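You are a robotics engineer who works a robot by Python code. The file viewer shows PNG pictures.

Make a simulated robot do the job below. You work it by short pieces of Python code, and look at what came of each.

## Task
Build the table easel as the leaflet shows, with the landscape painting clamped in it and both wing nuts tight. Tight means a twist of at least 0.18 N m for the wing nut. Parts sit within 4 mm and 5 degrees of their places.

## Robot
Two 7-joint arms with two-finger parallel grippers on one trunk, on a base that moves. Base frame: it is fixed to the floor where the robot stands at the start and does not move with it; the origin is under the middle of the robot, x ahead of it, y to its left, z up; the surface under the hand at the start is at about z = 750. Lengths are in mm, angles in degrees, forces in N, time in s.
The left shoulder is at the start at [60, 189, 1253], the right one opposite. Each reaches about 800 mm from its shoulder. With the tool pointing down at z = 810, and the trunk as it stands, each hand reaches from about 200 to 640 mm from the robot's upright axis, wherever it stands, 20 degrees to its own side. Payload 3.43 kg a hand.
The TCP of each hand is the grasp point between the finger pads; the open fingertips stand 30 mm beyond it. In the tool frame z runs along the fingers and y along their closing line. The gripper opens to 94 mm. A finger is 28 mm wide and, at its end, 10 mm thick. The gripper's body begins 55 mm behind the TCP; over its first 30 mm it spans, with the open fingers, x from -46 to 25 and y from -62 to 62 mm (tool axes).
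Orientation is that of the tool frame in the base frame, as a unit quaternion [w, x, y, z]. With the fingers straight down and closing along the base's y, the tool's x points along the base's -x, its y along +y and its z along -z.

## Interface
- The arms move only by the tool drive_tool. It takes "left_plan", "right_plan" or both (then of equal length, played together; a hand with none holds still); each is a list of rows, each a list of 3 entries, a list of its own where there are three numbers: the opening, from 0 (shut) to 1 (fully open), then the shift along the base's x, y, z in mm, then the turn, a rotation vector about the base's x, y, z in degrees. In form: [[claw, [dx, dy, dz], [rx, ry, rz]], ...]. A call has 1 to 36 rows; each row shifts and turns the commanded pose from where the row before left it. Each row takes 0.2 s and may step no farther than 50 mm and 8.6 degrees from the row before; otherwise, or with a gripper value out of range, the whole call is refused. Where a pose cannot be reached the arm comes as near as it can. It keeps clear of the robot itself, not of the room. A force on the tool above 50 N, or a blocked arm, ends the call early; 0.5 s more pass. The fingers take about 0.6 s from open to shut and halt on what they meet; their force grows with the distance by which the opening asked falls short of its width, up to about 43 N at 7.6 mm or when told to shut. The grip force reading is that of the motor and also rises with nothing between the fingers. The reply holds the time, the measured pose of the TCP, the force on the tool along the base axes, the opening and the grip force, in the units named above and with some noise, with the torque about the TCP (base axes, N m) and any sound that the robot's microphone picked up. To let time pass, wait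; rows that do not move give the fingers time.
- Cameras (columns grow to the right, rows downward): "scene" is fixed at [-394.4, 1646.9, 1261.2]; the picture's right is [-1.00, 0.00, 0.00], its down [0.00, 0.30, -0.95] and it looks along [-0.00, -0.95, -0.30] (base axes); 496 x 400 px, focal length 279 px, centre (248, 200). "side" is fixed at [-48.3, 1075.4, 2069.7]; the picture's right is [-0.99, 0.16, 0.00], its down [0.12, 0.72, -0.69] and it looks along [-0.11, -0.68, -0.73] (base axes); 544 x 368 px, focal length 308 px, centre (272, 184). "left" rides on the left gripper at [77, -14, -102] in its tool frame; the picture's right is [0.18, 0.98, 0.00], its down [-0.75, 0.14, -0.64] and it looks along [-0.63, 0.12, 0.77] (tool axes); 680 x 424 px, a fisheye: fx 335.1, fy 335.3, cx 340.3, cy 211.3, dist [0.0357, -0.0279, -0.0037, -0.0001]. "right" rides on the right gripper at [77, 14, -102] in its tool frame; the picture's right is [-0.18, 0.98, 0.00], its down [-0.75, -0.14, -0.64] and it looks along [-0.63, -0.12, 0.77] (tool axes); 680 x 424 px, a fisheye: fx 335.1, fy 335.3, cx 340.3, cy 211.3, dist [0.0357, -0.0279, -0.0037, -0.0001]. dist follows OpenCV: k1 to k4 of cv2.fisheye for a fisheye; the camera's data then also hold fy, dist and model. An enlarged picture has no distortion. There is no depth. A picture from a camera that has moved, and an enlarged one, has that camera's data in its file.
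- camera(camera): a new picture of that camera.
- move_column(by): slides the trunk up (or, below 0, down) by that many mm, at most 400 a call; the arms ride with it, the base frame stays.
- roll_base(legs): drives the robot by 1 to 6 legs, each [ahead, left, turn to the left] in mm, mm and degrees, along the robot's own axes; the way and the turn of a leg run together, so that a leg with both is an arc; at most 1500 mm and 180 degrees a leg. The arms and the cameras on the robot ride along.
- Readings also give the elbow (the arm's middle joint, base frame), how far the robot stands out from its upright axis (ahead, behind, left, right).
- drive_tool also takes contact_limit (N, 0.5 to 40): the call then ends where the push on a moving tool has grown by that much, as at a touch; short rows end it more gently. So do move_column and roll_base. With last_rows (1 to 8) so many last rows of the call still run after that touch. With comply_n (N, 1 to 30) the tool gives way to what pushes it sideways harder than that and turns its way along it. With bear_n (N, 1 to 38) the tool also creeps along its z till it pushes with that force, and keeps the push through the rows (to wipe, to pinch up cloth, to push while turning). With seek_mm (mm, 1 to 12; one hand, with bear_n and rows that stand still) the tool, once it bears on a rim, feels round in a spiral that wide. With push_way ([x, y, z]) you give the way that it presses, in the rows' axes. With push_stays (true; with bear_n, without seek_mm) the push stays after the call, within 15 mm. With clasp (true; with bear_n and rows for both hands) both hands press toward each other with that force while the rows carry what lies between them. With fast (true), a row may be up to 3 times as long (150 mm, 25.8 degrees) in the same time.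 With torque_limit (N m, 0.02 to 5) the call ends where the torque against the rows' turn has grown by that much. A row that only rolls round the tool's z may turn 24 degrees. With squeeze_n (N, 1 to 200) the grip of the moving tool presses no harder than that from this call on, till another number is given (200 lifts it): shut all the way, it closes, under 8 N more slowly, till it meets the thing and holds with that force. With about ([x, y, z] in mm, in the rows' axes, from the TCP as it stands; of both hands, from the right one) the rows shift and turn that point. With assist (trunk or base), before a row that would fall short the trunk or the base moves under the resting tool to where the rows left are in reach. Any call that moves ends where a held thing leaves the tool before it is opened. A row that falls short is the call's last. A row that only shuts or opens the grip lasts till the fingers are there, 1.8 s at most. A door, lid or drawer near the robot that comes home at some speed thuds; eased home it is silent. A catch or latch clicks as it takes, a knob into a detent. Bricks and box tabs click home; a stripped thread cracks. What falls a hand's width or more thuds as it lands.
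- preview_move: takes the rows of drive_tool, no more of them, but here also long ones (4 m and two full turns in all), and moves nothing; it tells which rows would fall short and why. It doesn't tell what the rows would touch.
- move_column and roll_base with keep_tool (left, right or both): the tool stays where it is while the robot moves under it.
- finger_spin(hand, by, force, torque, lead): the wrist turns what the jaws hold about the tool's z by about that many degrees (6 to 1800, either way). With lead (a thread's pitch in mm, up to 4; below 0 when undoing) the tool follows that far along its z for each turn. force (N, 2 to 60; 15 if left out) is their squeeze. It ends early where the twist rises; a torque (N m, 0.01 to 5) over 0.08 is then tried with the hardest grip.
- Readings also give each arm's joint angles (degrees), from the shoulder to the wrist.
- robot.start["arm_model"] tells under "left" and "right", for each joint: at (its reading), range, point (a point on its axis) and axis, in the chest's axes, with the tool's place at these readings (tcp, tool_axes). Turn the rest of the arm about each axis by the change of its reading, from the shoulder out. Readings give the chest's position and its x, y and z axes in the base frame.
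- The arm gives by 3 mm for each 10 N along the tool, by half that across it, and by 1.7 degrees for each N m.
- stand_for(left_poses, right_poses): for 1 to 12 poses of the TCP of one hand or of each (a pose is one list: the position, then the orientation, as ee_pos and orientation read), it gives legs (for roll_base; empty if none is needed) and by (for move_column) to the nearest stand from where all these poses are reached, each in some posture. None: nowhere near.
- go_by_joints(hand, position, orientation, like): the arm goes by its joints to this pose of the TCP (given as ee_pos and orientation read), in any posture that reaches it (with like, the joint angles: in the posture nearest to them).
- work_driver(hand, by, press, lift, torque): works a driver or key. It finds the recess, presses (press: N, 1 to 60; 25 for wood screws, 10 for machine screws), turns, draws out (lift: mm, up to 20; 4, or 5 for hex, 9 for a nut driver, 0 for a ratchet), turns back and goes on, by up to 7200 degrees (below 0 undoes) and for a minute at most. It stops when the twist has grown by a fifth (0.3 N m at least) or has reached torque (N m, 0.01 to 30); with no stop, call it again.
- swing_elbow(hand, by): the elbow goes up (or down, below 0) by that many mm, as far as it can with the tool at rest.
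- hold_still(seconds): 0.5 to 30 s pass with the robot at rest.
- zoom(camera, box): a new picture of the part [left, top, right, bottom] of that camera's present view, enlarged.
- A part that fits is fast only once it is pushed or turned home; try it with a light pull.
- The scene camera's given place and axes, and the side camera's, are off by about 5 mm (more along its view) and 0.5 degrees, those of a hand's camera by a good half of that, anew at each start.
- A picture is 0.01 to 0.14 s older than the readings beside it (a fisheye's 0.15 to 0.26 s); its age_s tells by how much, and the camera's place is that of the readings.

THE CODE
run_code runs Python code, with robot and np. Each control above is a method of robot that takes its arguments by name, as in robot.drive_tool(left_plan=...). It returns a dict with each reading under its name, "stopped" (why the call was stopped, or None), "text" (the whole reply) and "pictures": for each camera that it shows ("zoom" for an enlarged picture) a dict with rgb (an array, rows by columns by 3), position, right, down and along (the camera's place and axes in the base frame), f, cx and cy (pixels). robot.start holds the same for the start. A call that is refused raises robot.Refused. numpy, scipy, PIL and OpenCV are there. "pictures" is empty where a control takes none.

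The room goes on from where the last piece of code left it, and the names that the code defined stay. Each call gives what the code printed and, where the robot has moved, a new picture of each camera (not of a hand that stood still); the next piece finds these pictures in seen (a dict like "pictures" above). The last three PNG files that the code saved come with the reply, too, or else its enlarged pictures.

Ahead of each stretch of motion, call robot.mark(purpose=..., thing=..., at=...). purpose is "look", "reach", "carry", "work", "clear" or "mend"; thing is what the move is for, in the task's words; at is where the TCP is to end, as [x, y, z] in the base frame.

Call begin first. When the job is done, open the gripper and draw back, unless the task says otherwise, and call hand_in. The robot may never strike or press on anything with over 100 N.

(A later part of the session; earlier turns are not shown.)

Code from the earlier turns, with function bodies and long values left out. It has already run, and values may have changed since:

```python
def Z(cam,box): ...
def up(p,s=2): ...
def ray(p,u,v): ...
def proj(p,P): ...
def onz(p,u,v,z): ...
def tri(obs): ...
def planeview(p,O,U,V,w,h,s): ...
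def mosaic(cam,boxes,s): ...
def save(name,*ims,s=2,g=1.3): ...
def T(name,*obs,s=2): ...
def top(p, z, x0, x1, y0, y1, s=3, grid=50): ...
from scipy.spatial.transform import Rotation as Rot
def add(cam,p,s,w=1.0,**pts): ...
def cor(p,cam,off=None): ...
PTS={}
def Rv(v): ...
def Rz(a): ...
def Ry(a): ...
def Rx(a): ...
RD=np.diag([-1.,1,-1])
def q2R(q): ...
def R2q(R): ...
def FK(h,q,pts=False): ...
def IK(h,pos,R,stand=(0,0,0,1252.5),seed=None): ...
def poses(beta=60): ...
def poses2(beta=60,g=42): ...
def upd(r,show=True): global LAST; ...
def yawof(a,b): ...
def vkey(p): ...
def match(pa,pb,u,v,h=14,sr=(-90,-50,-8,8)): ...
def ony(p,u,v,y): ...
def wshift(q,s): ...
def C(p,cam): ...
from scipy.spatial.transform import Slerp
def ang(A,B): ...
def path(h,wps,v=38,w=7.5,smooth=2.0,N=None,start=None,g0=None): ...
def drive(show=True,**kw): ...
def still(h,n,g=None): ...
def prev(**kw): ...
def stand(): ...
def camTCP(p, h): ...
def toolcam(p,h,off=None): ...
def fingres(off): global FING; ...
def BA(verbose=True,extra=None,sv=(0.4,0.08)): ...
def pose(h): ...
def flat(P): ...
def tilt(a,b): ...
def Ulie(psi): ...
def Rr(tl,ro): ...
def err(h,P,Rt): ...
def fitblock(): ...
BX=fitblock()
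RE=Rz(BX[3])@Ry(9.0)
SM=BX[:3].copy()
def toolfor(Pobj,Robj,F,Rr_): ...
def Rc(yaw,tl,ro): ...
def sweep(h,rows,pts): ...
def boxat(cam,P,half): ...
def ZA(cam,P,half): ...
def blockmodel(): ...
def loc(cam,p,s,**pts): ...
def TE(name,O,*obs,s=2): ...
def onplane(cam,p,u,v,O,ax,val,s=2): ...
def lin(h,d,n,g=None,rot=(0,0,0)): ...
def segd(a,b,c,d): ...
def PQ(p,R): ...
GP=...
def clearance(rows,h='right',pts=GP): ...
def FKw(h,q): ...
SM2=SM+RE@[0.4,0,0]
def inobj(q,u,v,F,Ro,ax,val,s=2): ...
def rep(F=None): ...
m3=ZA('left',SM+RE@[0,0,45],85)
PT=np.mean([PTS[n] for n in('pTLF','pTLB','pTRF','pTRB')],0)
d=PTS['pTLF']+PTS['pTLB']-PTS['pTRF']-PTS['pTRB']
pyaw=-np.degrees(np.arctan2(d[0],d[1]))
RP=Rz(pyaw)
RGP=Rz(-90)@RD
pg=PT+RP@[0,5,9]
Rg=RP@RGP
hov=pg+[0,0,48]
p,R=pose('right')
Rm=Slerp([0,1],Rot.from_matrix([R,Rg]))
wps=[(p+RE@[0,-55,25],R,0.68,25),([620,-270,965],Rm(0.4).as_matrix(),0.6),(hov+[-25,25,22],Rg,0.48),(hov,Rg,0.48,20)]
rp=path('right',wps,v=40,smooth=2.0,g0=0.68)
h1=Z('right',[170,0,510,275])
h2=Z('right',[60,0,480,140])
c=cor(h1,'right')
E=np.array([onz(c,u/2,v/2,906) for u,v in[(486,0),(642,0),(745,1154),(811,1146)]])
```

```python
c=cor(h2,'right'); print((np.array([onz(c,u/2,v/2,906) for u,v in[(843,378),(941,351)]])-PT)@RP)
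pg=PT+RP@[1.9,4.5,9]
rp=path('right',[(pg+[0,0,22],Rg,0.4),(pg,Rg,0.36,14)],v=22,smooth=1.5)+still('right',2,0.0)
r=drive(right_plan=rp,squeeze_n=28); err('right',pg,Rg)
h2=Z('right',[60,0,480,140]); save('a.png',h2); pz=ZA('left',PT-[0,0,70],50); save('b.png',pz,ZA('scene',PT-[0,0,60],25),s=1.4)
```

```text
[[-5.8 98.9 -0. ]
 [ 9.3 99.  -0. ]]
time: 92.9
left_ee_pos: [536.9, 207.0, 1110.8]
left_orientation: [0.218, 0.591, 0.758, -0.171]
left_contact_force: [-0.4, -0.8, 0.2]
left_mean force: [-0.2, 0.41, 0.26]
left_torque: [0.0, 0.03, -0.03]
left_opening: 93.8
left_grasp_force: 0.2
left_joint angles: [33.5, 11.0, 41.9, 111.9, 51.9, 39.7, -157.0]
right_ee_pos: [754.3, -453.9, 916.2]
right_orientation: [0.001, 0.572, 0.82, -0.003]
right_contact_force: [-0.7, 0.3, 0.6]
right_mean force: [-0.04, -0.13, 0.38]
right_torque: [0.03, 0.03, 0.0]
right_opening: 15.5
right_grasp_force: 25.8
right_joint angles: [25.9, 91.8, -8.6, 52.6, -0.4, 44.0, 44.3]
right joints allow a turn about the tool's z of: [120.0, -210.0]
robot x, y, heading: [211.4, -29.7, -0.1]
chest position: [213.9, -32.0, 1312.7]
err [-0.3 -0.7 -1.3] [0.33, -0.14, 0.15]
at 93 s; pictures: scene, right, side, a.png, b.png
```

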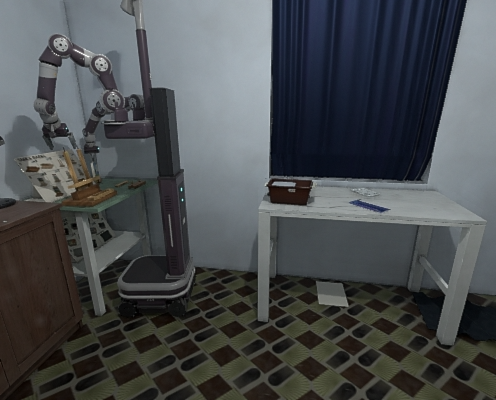

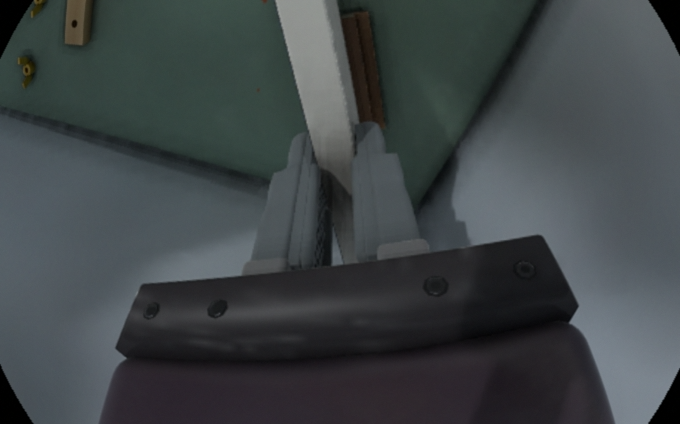

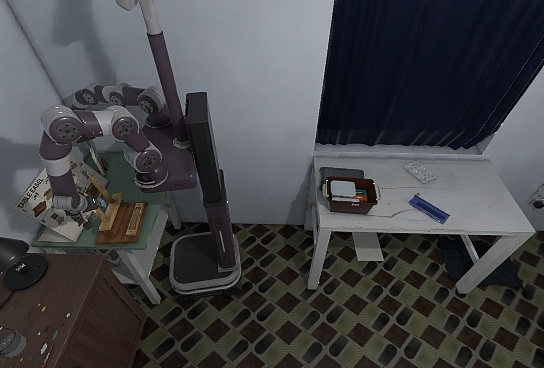

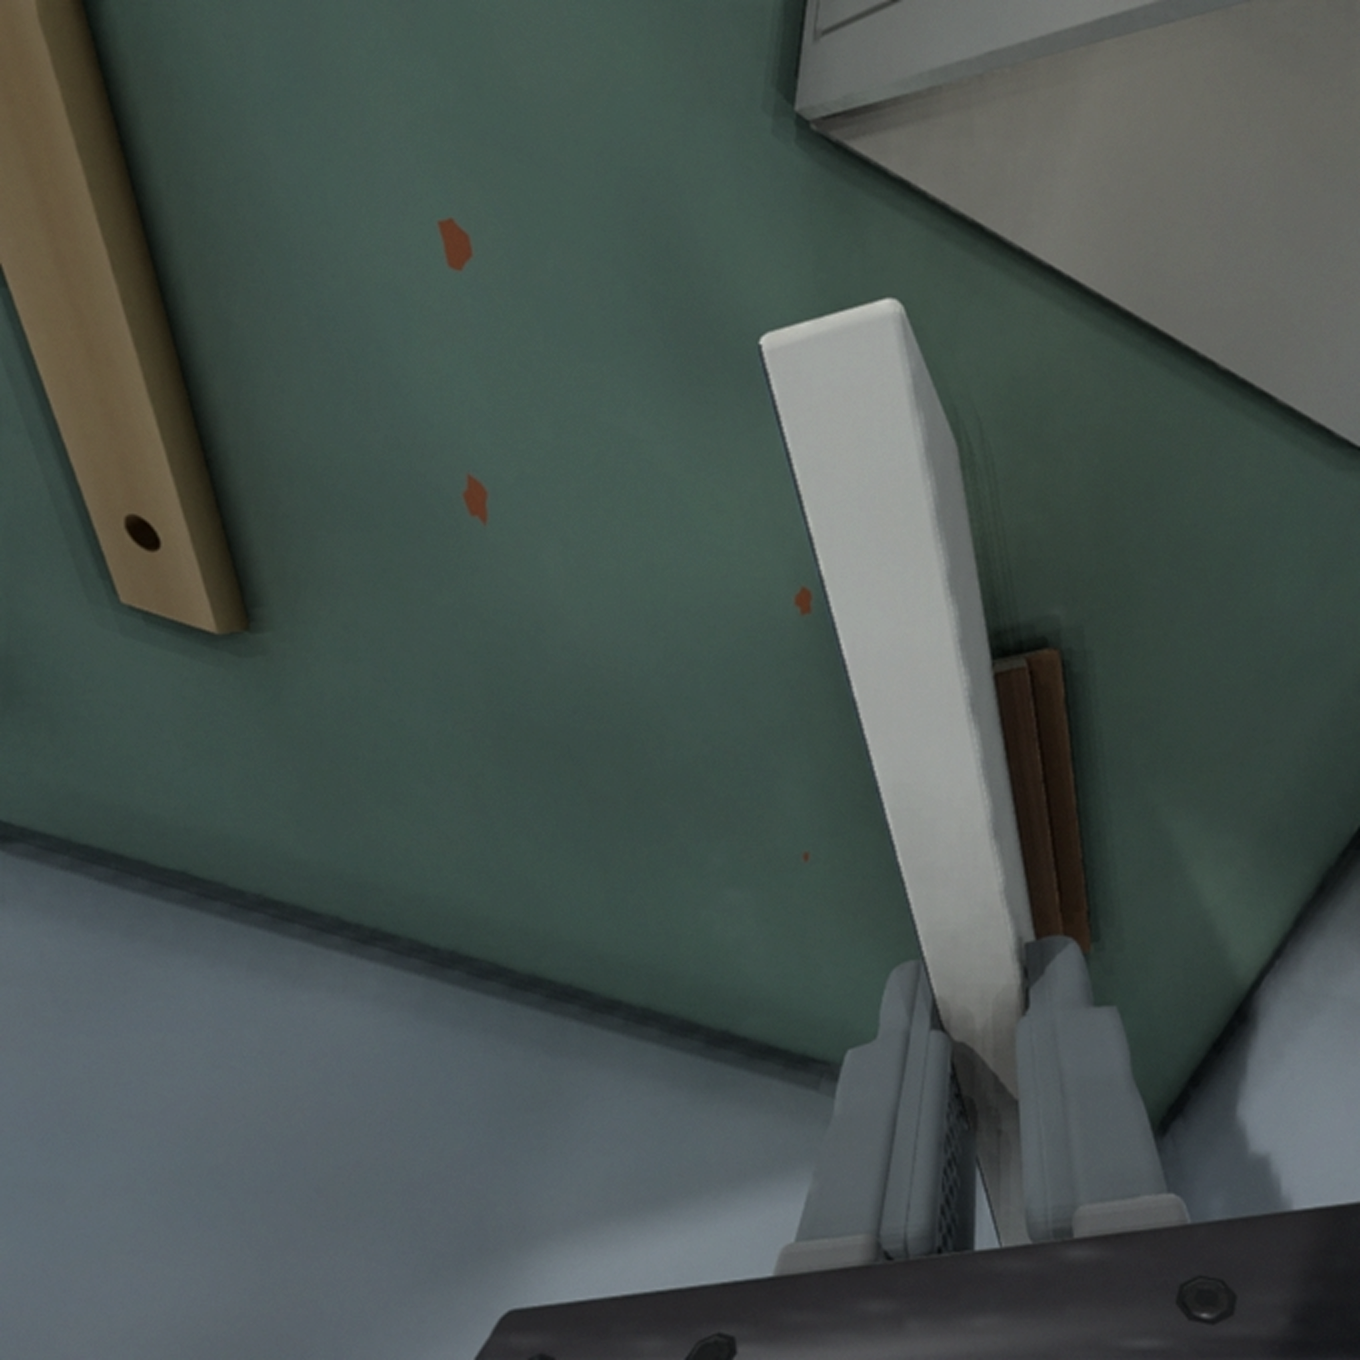

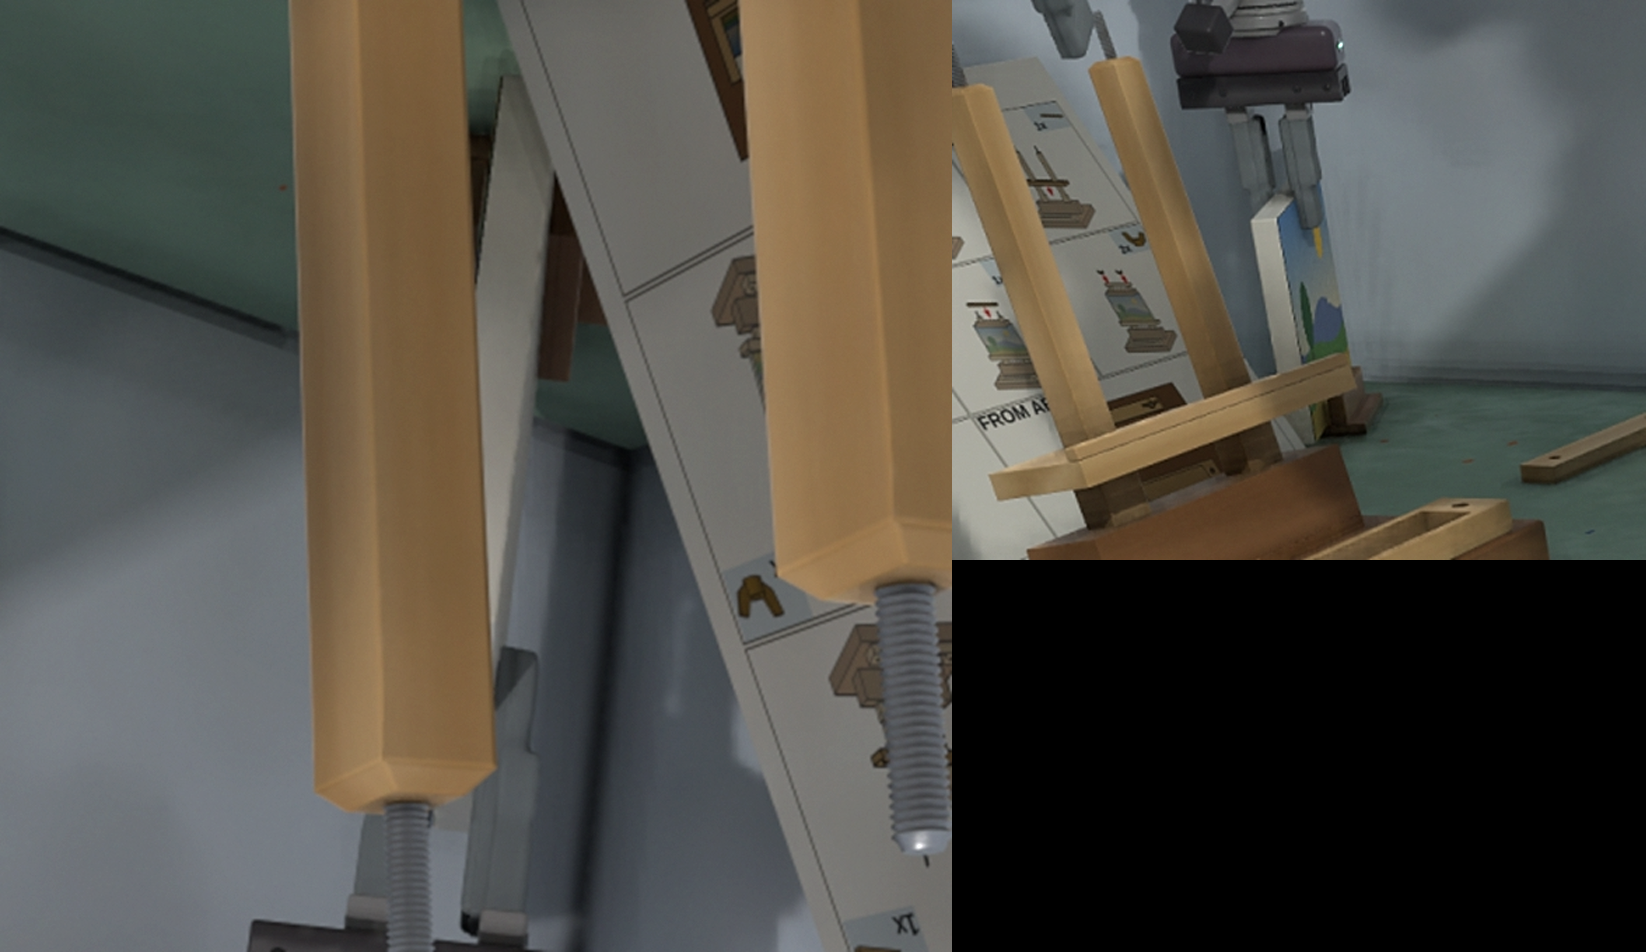

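```python
q=toolcam(h2,'right'); p,R=pose('right'); zt=p[2]-906
e=np.array([onz(q,u/2,v/2,zt) for u,v in[(758,340),(902,297)]]); print(e, 'bottom back corner',onz(q,958/2,452/2,zt+150))
PF=np.array([e[:,0].mean()-100,0,zt+150]); PR=R.T@RP; PR=RGP.T; print(PF,np.degrees(Rot.from_matrix(R@RGP.T@RP.T).as_rotvec()))
RU2=Rz(BX[3])@Ry(9.9)
ph,Rh=toolfor(SM2+RU2@[-19.5,0,42+13],RU2,PF,PR); print(ph)
Rm=Slerp([0,1],Rot.from_matrix([R,Rh]))
wps=[(p+[0,0,55],R,0,20),([660,-370,1035],Rm(0.45).as_matrix()),(ph+RU2@[-55,-190,25],Rh),(ph+RU2@[-42,-20,15],Rh),(ph+RU2@[-15,0,6],Rh,0,18),(ph,Rh,0,10)]
rp=path('right',wps,v=38,smooth=2.0); print(len(rp))
PP=[PF+PR@[x,y,z] for x in(-8,8) for y in np.arange(-100,101,10) for z in(0,75,150)]
print(clearance(rp,pts=PP),clearance(rp,pts=[[x,y,z] for x in(-14,14) for y in(-23,23) for z in(30,0,-30)]+GP[4:]))
print(np.round((sweep('right',rp,[PF])-SM)@RU2)[-9:])
t=robot.preview_move(right_plan=rp+lin('right',RU2@[2,0,-15],2))['text']; print(t)
```

```text
[[94.2 -7.8 10.4]
 [94.3  7.7 10.4]] bottom back corner [ 92.2   8.5 160.4]
[ -5.7   0.  160.4] [-0.3  0.1 -0.1]
[ 594.4   16.9 1040.2]
24
[310, 311, 311, 300, 276, 247, 221, 194, 166, 139, 116, 96, 72, 58, 52, 51, 48, 45, 41, 32, 19, 9, 2, 0] [325, 325, 324, 315, 293, 267, 242, 216, 189, 161, 135, 111, 92, 78, 72, 56, 35, 30, 26, 27, 29, 26, 25, 25]
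[[ -70. -139.   77.]
 [ -67. -102.   75.]
 [ -65.  -66.   73.]
 [ -60.  -34.   70.]
 [ -51.  -14.   67.]
 [ -39.   -4.   62.]
 [ -28.   -0.   58.]
 [ -21.    0.   56.]
 [ -19.    0.   55.]]
every row is in reach
at 93 s; pictures: scene, side
```

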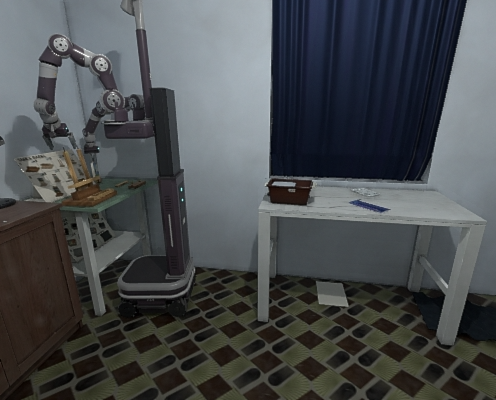

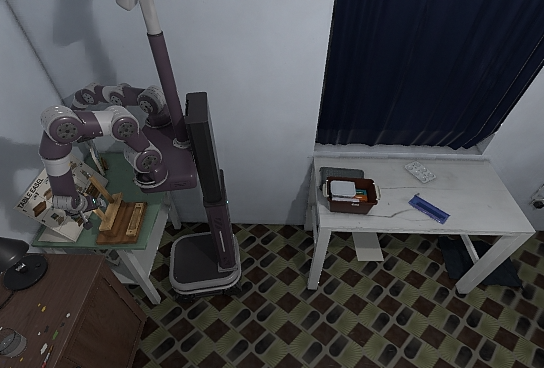

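```python
ph=ph+RU2@[-3,0,0]
wps=[(p+[0,0,55],R,0,20),([660,-370,1035],Rm(0.45).as_matrix()),(ph+RU2@[-52,-190,25],Rh),(ph+RU2@[-40,-20,15],Rh),(ph+RU2@[-15,0,6],Rh,0,18),(ph,Rh,0,10)]
rp=path('right',wps,v=38,smooth=2.0)
robot.mark(purpose='carry',thing='landscape painting',at=[float(a) for a in ph+RU2@[6,0,-13]])
r=drive(right_plan=rp); err('right',ph,Rh)
h2=Z('right',[130,0,560,160]); save('a.png',h2); m3=ZA('left',SM+RE@[-15,70,125],120); save('b.png',m3)
```

```text
time: 98.4
left_ee_pos: [536.4, 210.0, 1110.3]
left_orientation: [0.218, 0.591, 0.758, -0.171]
left_contact_force: [0.2, -0.4, 0.1]
left_torque: [-0.01, 0.02, 0.0]
left_opening: 93.8
left_grasp_force: 0.1
left_joint angles: [33.4, 10.6, 43.1, 111.0, 51.9, 39.7, -156.9]
right_ee_pos: [590.6, 17.3, 1041.1]
right_orientation: [-0.061, 0.742, 0.666, -0.057]
right_contact_force: [-0.8, 0.2, -1.1]
right_torque: [0.02, -0.02, 0.03]
right_opening: 15.5
right_grasp_force: 26.0
right_joint angles: [-33.6, 51.5, 4.1, 99.7, 11.0, 32.6, 120.1]
right joints allow a turn about the tool's z of: [50.0, -290.0]
robot x, y, heading: [211.4, -29.7, -0.1]
chest position: [213.7, -28.4, 1314.9]
err [ 0.8 -0.1  0.2] [0.16, 0.32, -0.2]
at 98 s; pictures: scene, right, side, a.png, b.png
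```

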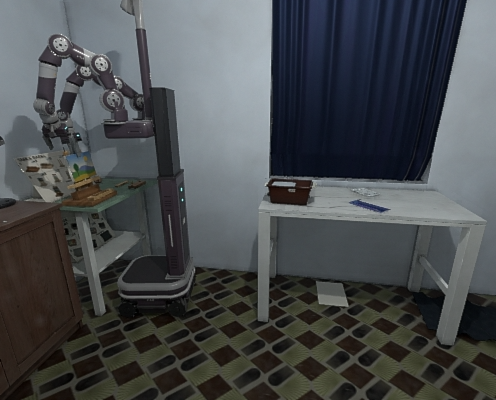

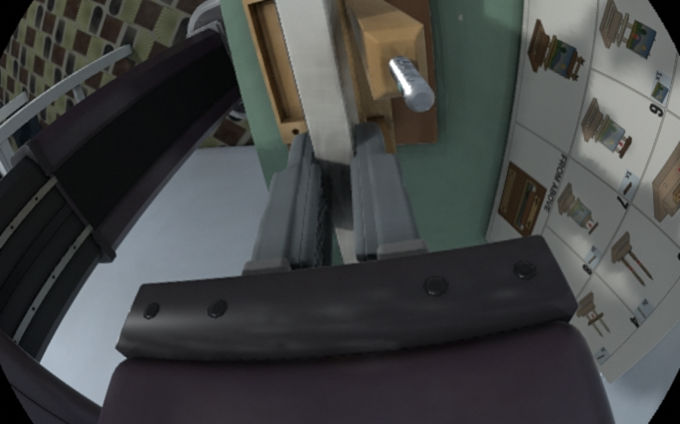

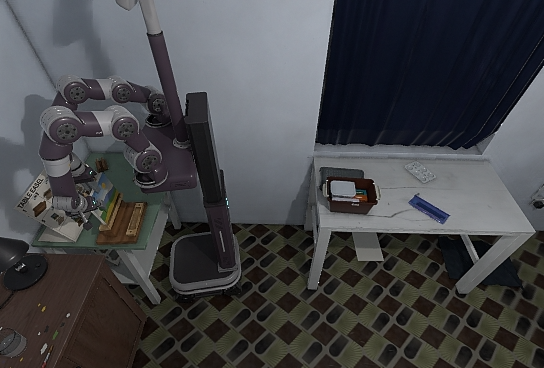

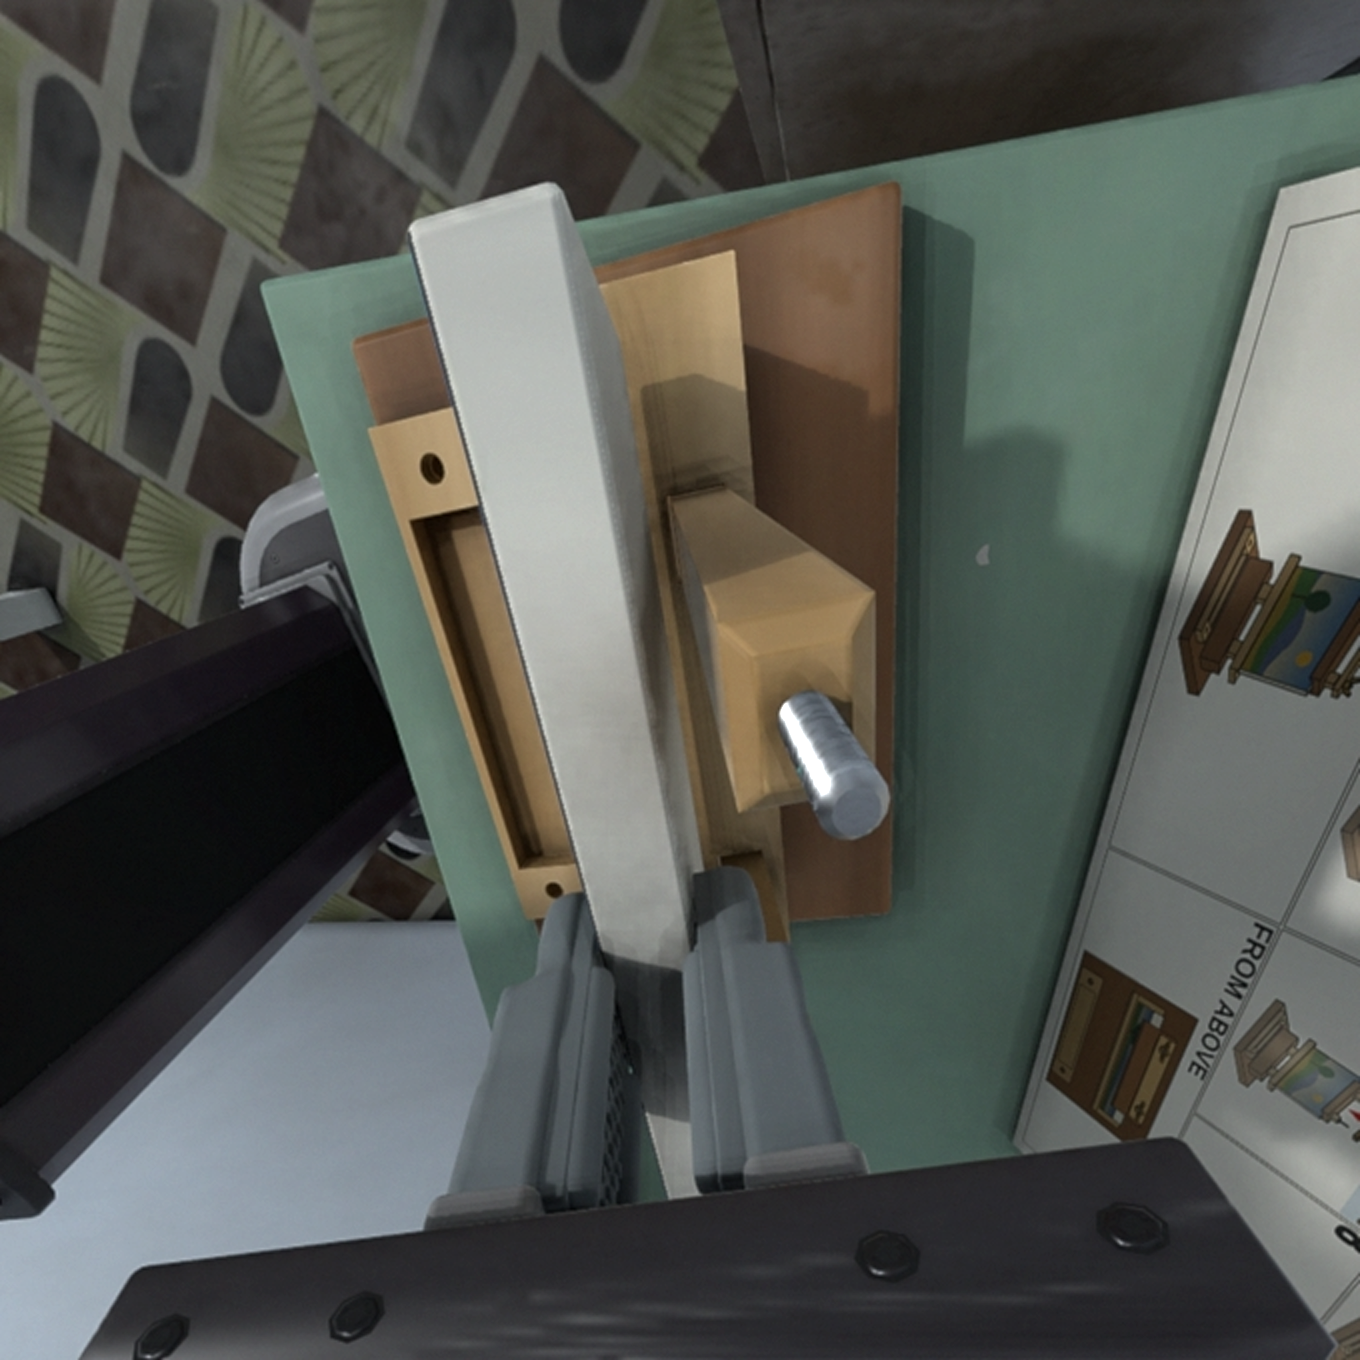

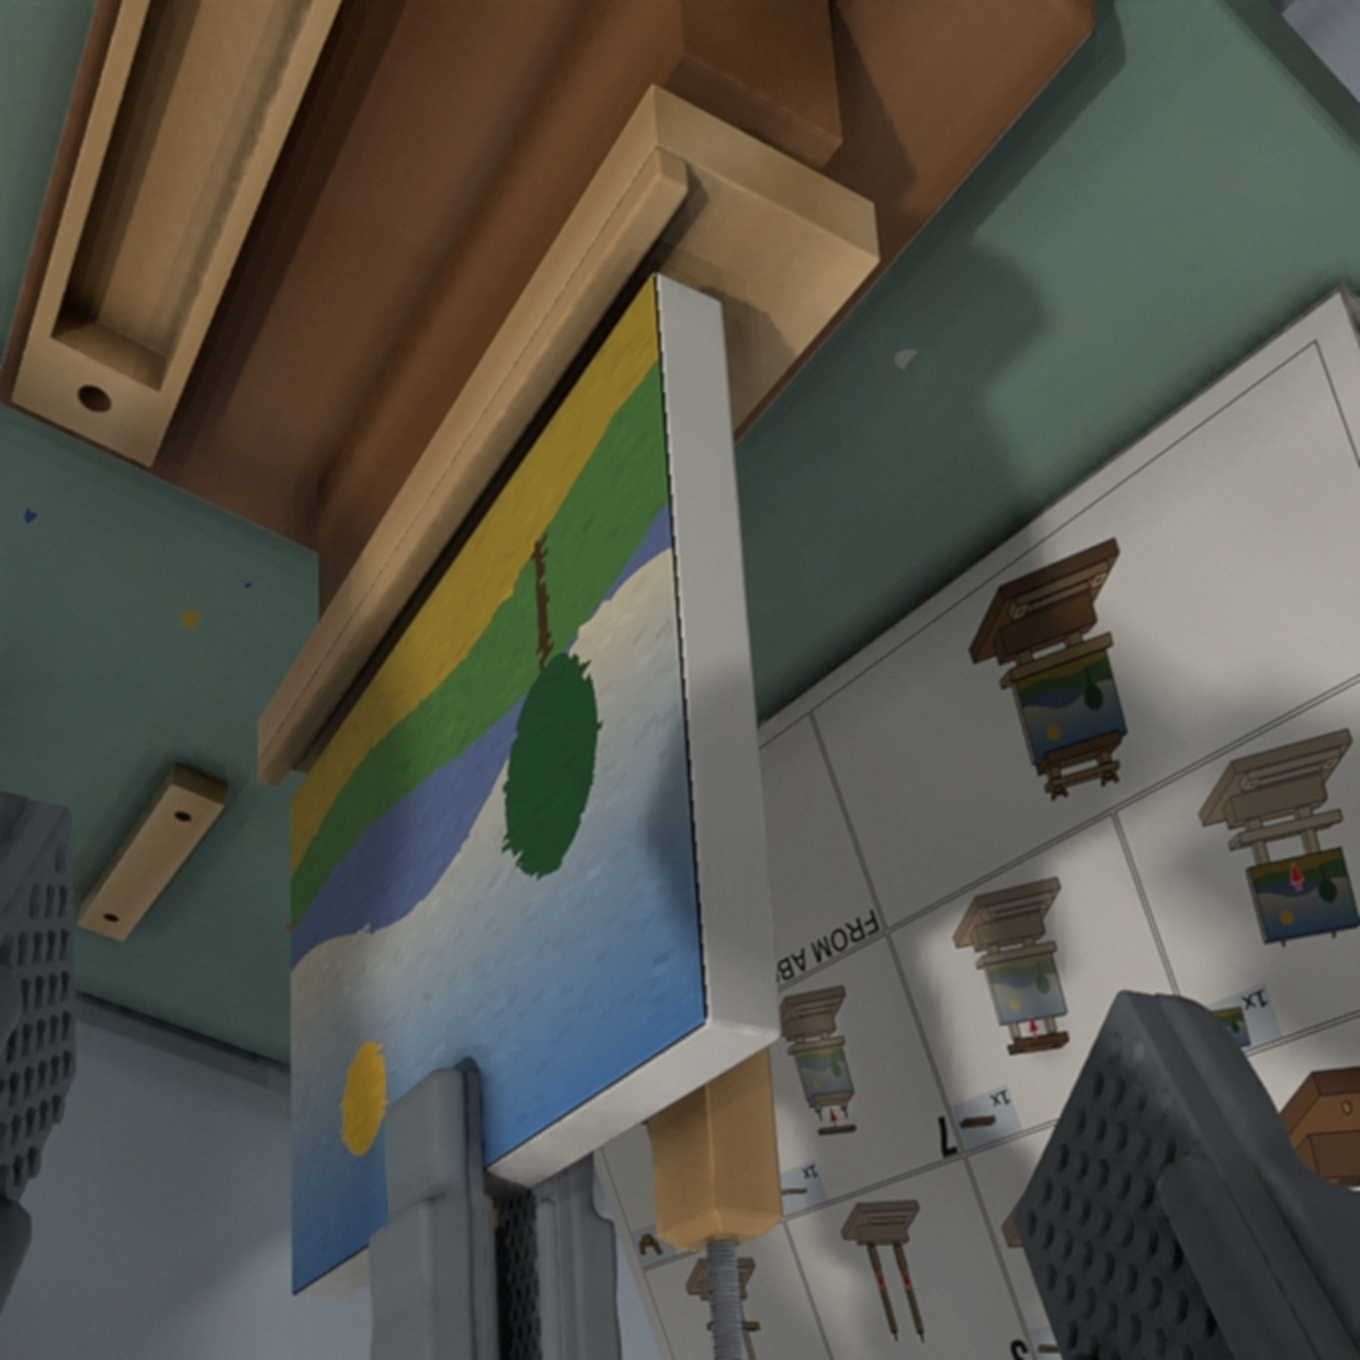

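```python
TE('ledge BL',SM,('left',m3,879,260),('right',h2,735,250))
TE('p top back',SM,('left',m3,780,1033),('right',h2,556,184)); TE('p top front',SM,('left',m3,704,1021),('right',h2,408,228)); TE('p bot back',SM,('left',m3,723,303),('right',h2,621,340))
TE('upr FL',SM,('left',m3,716,1209),('right',h2,717,624)); TE('upr BL',SM,('left',m3,781,1218),('right',h2,873,591))
print('holes',onplane('right',h2,667,496,SM,2,42),onplane('right',h2,719,857,SM,2,42),'p bottom back edge',onplane('right',h2,704,872,SM,2,55),onplane('right',h2,621,340,SM,2,55))
print('p bottom front L,R',onplane('left',m3,654,273,SM,1,100),onplane('left',m3,290,803,SM,1,-100),'top R',onplane('left',m3,292,1293,SM,1,-100),'lip',onplane('left',m3,689,190,SM,1,110),onplane('left',m3,273,784,SM,1,-110))
p,R=pose('right'); print(RE.T@(p+R@PF-SM),np.degrees(Rot.from_matrix(RE.T@R@PR).as_rotvec()))
```

```text
ledge BL [ 16.9 109.8  41.6] [1. 1.]
p top back [-13.2  99.7 204.1] [0.6 0.6]
p top front [-28.2  99.5 204.5] [0.7 0.7]
p bot back [-13.2  98.4  55.6] [0.8 0.8]
upr FL [ -3.4  64.2 223.6] [0.3 0.3]
upr BL [ 12.2  64.1 223.6] [0.7 0.7]
holes [-6.8 66.1 42. ] [ -6.3 -43.6  42. ] p bottom back edge [-12.4 -42.4  55. ] [-12.6  98.9  55. ]
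p bottom front L,R [-30.8 100.   58.9] [ -29.  -100.    58.7] top R [ -27.2 -100.   204.7] lip [-29.2 110.   49.3] [ -30.8 -110.    47.5]
[-21.   -0.4  55. ] [-0.2  0.6  0.2]
at 98 s; pictures: none, as the robot has not moved
```

```python
p,R=pose('right')
rot=RE@[0,1.0,0]
rp=lin('right',RE@[8.0,0.3,-6],2,rot=rot)+lin('right',RU2@[0,0,-12],4)
r=drive(right_plan=rp,contact_limit=6); rep(PF)
h2=Z('right',[130,0,560,160]); save('a.png',h2); m3=ZA('left',SM+RE@[-15,70,125],120); save('b.png',m3)
```

```text
time: 100.4
left_ee_pos: [536.4, 210.0, 1110.3]
left_orientation: [0.218, 0.591, 0.758, -0.171]
left_contact_force: [-0.8, 0.5, 0.0]
left_torque: [-0.04, -0.01, -0.01]
left_opening: 93.8
left_grasp_force: 0.1
left_joint angles: [33.4, 10.6, 43.1, 111.0, 51.9, 39.7, -156.9]
right_ee_pos: [595.0, 16.7, 1026.5]
right_orientation: [-0.067, 0.741, 0.665, -0.06]
right_contact_force: [0.5, 0.5, 0.1]
right_torque: [0.0, 0.0, 0.03]
right_opening: 15.5
right_grasp_force: 26.4
right_joint angles: [-32.8, 54.4, 4.3, 96.9, 12.2, 33.0, 118.2]
right joints allow a turn about the tool's z of: [50.0, -290.0]
robot x, y, heading: [211.4, -29.7, -0.1]
chest position: [213.7, -28.5, 1314.9]
stopped in row 6 (right hand): the force on the tool changed by as much as was asked; the commanded pose now lies on the row's line, as far along as the tool got
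obj [-16.9   1.9  40.6] F [0.4 0.6 0.2] T(Ncm) [-0.5  0.   3. ]
at 100 s; pictures: scene, right, side, a.png, b.png
```

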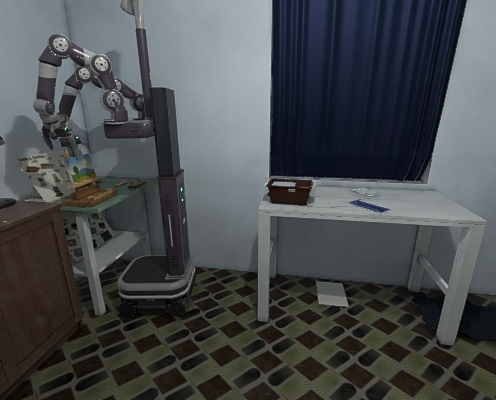

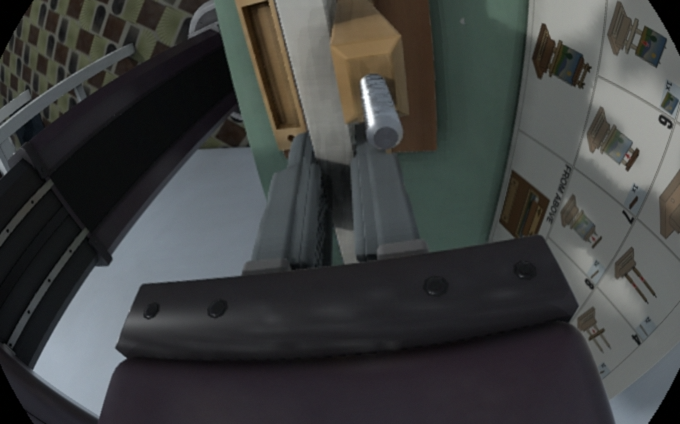

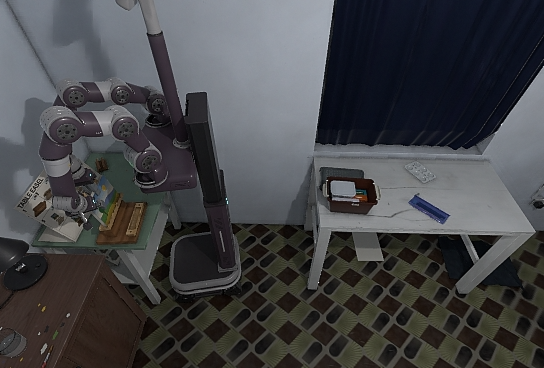

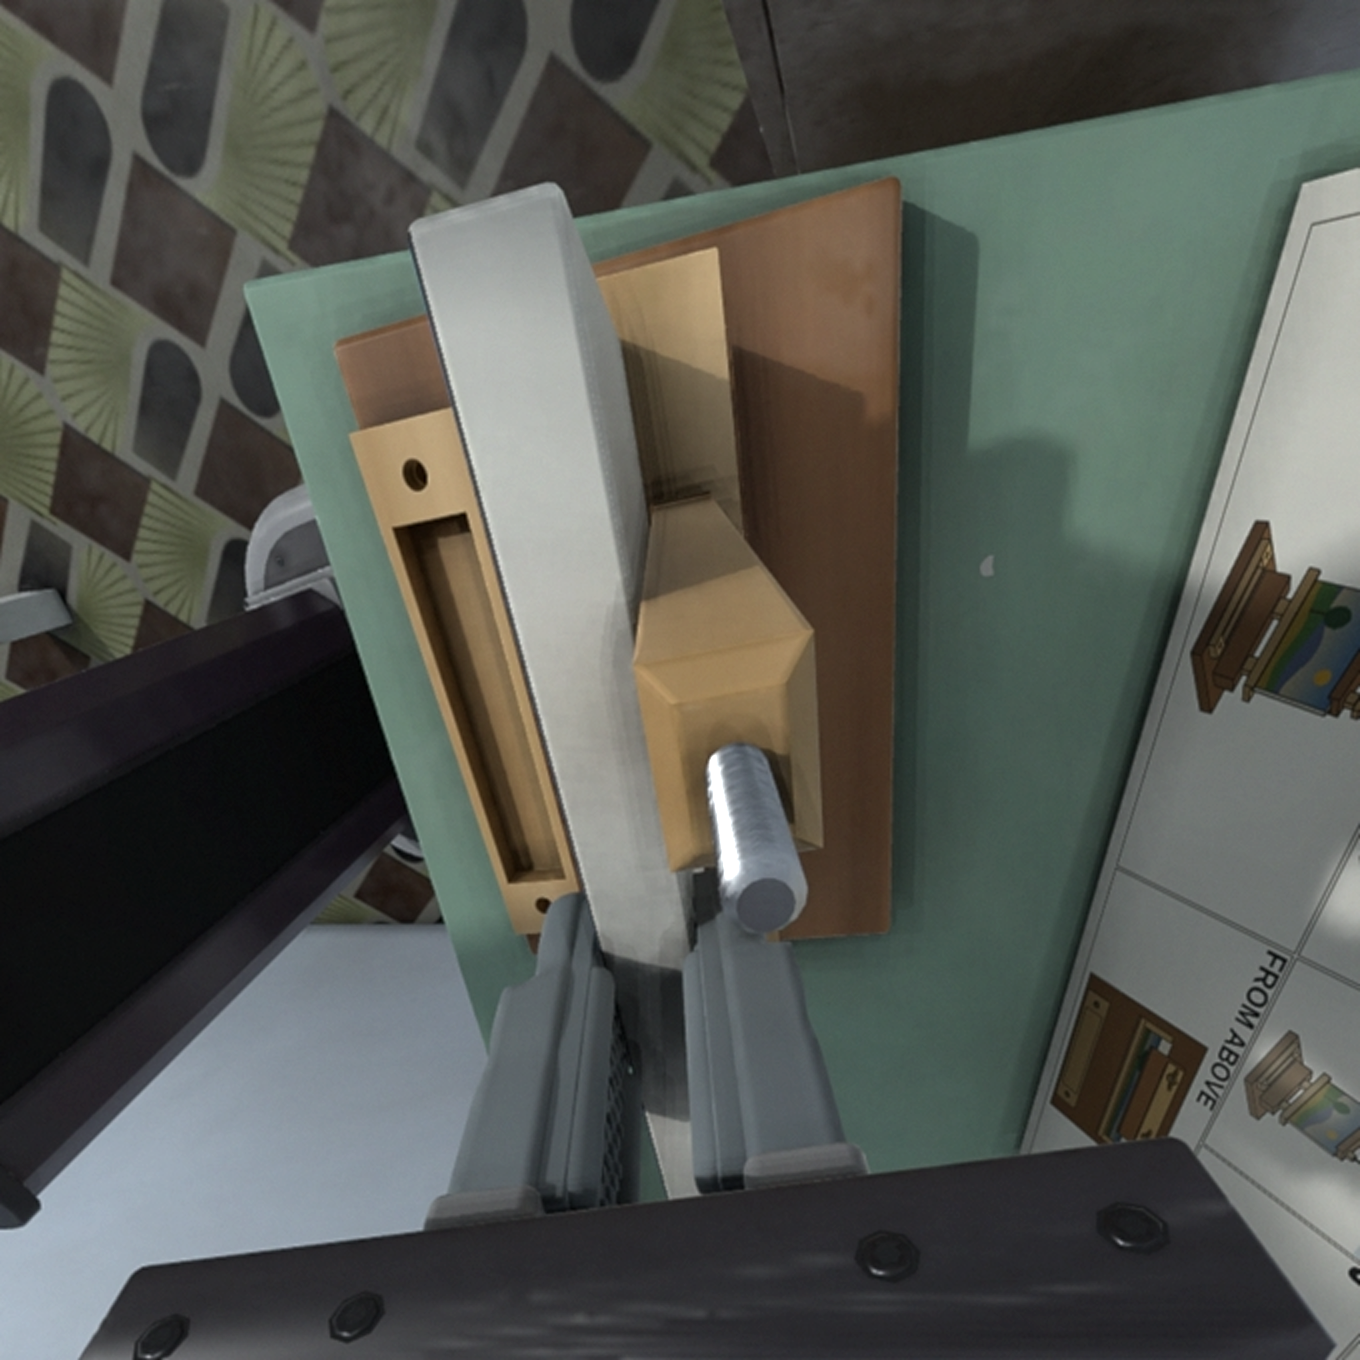

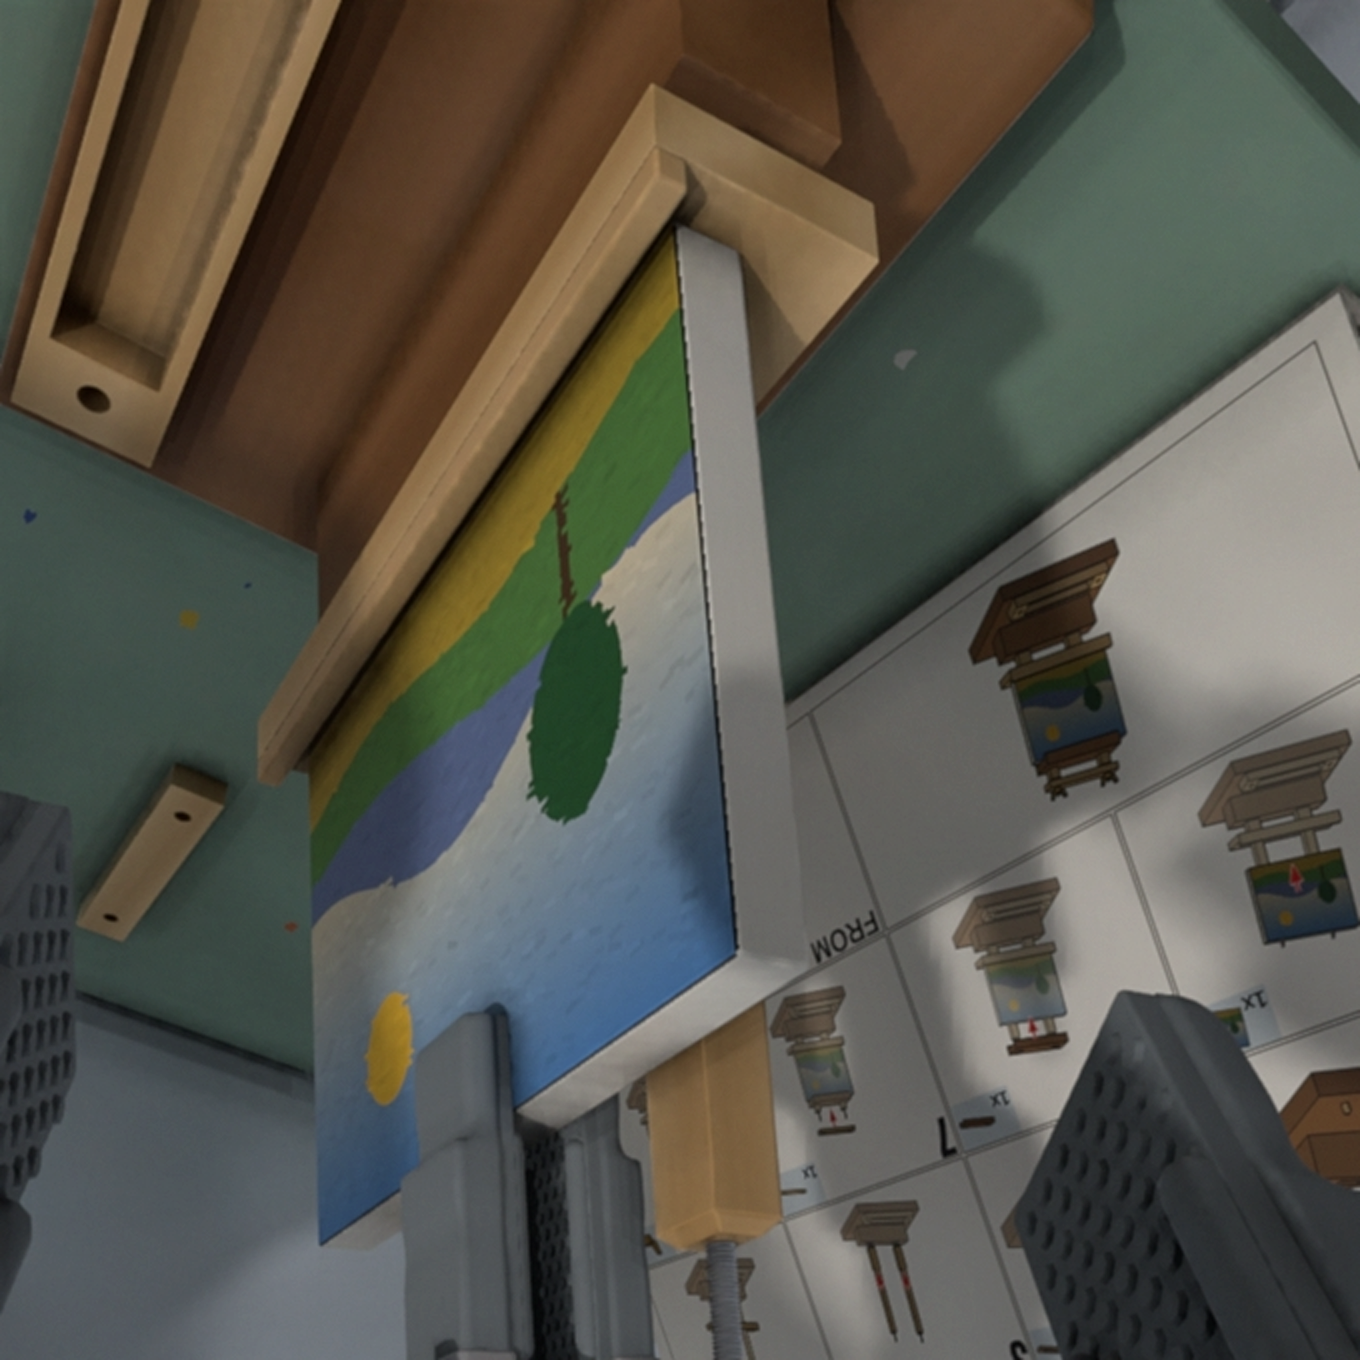

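```python
BA(extra=flat,verbose=['cl','cR','cL','nut','top'],sv=(0.7,0.12))
hl=np.mean([PTS['cL'+k] for k in('FR','FL','BL','BR')],0); hr=np.mean([PTS['cR'+k] for k in('FR','FL','BL','BR')],0)
CO=(hl+hr)/2; CO[2]=750; d=hl-hr; cyaw=-np.degrees(np.arctan2(d[0],d[1])); RC=Rz(cyaw); print(CO,cyaw)
for n in('clFL','clFR','clBL','clBR'): print(n,RC.T@(PTS[n]-CO))
pg=CO+RC@[-8.5,0,34]; Rg=RC@RGP; hov=pg+[0,0,55]
p,R=pose('right')
wps=[(p+RU2@[0,0,45],R,0.45,22),(p+RU2@[-75,-35,55],Rz(-6.5)@Ry(5)@RGP,0.5),([450,-200,985],Rg,0.65),(hov+[5,15,30],Rg,0.72),(hov,Rg,0.72,22)]
rp=path('right',wps,v=40,smooth=1.8,g0=0.45); print(len(rp),clearance(rp,pts=[[x,y,z] for x in(-14,14) for y in(-36,36) for z in(30,0,-30)]+GP[4:]))
print(np.round((sweep('right',rp,[[0,20,30]])-SM)@RU2)[:8])
print(robot.preview_move(right_plan=rp+lin('right',pg-hov,2))['text'])
```

```text
rms mm 0.27 [('right', 'peg1', 0.9), ('right', 'blkBL', 0.8), ('left', 'clBR', 0.9), ('right', 'st1', 1.0), ('right', 'st2', 0.8), ('side', 'pTLF', 0.9), ('side', 'nut2', 1.0), ('side', 'clBL', 1.0), ('side', 'clFL', 0.9), ('scene', 'clFL', 0.8), ('scene', 'peg2', 1.1), ('right', 'ledBL', 1.7)]
stand ['-0.37', '-0.34', '0.03'] fing [-0.1  0.  -0.3  0.1 -0.6 -0.3 -0.   0.2 -0.2 -0.2 -0.   0.1  0.8 -0.2  0.1  0.2  0.2 -0.  -0.2 -0. ] [13.6  0.7]
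left [-2.  -1.1  3.9] ['-0.21', '-0.01', '-0.03']
right [-1.1  0.9  3.5] ['0.21', '0.24', '0.11']
side [ 2.  -0.5  3.8] ['-0.22', '0.16', '-0.23']
scene [2.6 4.1 7.4] ['0.17', '-0.07', '0.35']
  view [ 390.8  -10.6 1159.1] [ 0.2  0.1 -0.7] ['-0.04', '-0.07', '0.15']
  view [ 241.2 -249.8 1110.7] [0.  0.4 0.3] ['-0.09', '-0.10', '-0.06']
  view [ 453.1 -280.6 1111.6] [0.  0.5 2.2] ['0.00', '-0.04', '-0.05']
  view [ 602.1  -40.1 1160. ] [-0.7  0.5  1.7] ['-0.03', '0.01', '-0.14']
  view [ 623.7 -287.2  952.1] [-0.8  0.2  0.1] ['-0.10', '-0.02', '-0.09']
  view [ 492.1  320.2 1159.9] [ 0.6 -0.3  0.1] ['0.00', '0.05', '-0.01']
  view [ 607.8 -366.1  885.5] [-0.4  0.4 -0.2] ['-0.02', '0.04', '0.02']
  view [501.9 100.8 927.2] [-0.5  0.7 -1. ] ['-0.04', '0.03', '0.03']
  view [ 553.8 -174.3  968.7] [ 1.   1.4 -0.3] ['0.00', '0.15', '-0.02']
  view [ 492.3  321.5 1159.5] [ 0.3 -0.3 -0.1] ['-0.02', '0.05', '0.03']
  view [ 543.7 -231.7  969.9] [-0.2  0.2  0.6] ['-0.01', '-0.06', '0.07']
top1 [ 514.1 -418.3  761.4]; top2 [ 531.1 -310.   761.4]; topFL [ 522.6 -288.4  760.8]; topBL [ 546.  -292.2  760.8]; topBR [ 522.8 -439.7  761. ]; clFR [ 357.5 -389.1  770.6]; clFL [ 377.7 -230.9  770.8]; clBL [ 427.6 -237.6  770.7]; clBR [ 407.6 -395.8  770.9]; nut1 [ 458.4 -384.6  758.1]; cRFR [ 384.1 -378.4  770.9]; cRFL [ 386.8 -357.4  771.1]; cRBL [ 403.4 -359.7  771. ]; cRBR [ 400.8 -380.9  771.2]; cLFR [ 398.5 -269.5  770.5]; cLFL [ 401.4 -248.7  770.6]; cLBL [ 417.4 -250.6  771.6]; cLBR [ 414.7 -271.5  771.8]; nut2 [ 428.5 -459.9  757.6]; 
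[ 400.9 -314.6  750. ] -7.41777734595921
clFL [-33.8  80.   20.8]
clFR [-33.4 -79.5  20.6]
clBL [16.5 79.8 20.7]
clBR [ 17.2 -79.6  20.9]
18 [28, 28, 28, 23, 29, 45, 44, 51, 78, 88, 107, 129, 150, 172, 193, 200, 199, 198]
[[   4.    8.  176.]
 [   4.    8.  193.]
 [  -3.    4.  211.]
 [ -27.   -8.  221.]
 [ -56.  -26.  223.]
 [ -72.  -53.  213.]
 [ -78.  -86.  194.]
 [ -84. -119.  176.]]
every row is in reach
at 100 s; pictures: scene, side
```

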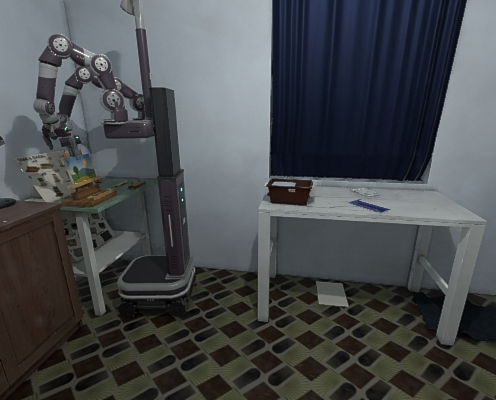

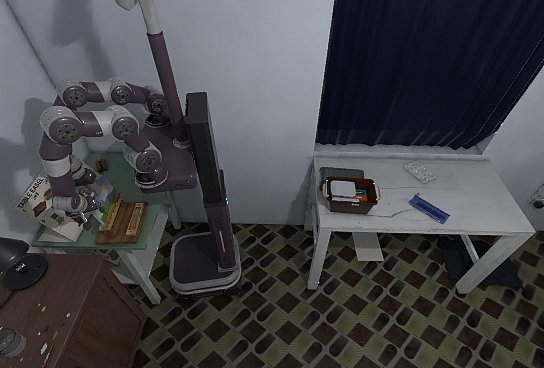

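```python
robot.mark(purpose='clear',thing='landscape painting',at=[float(a) for a in p])
r=drive(show=False,right_plan=still('right',1,0.45))
robot.mark(purpose='reach',thing='clamp bar',at=[float(a) for a in pg])
r=drive(right_plan=rp); err('right',hov,Rg)
h1=Z('right',[170,0,510,275]); save('a.png',h1); m3=ZA('left',SM+RE@[-15,70,135],130); save('b.png',m3)
```

```text
time: 105.8
left_ee_pos: [537.2, 208.0, 1112.4]
left_orientation: [0.218, 0.591, 0.758, -0.171]
left_contact_force: [-0.5, -0.1, 0.4]
left_torque: [0.01, 0.01, -0.03]
left_opening: 93.8
left_grasp_force: 0.1
left_joint angles: [33.4, 11.2, 39.6, 113.3, 51.3, 40.1, -156.1]
right_ee_pos: [393.2, -315.3, 839.0]
right_orientation: [0.001, 0.753, 0.658, -0.003]
right_contact_force: [0.0, -1.0, 1.0]
right_torque: [0.0, 0.02, 0.01]
right_opening: 67.1
right_grasp_force: 0.1
right_joint angles: [38.3, 39.6, 84.6, 75.8, 0.8, -20.2, 58.5]
right joints allow a turn about the tool's z of: [110.0, -230.0]
robot x, y, heading: [211.4, -29.7, -0.1]
chest position: [212.8, -30.1, 1306.6]
err [-1.2  1.   0.9] [0.22, -0.22, 0.17]
at 106 s; pictures: scene, right, side, a.png, b.png
```

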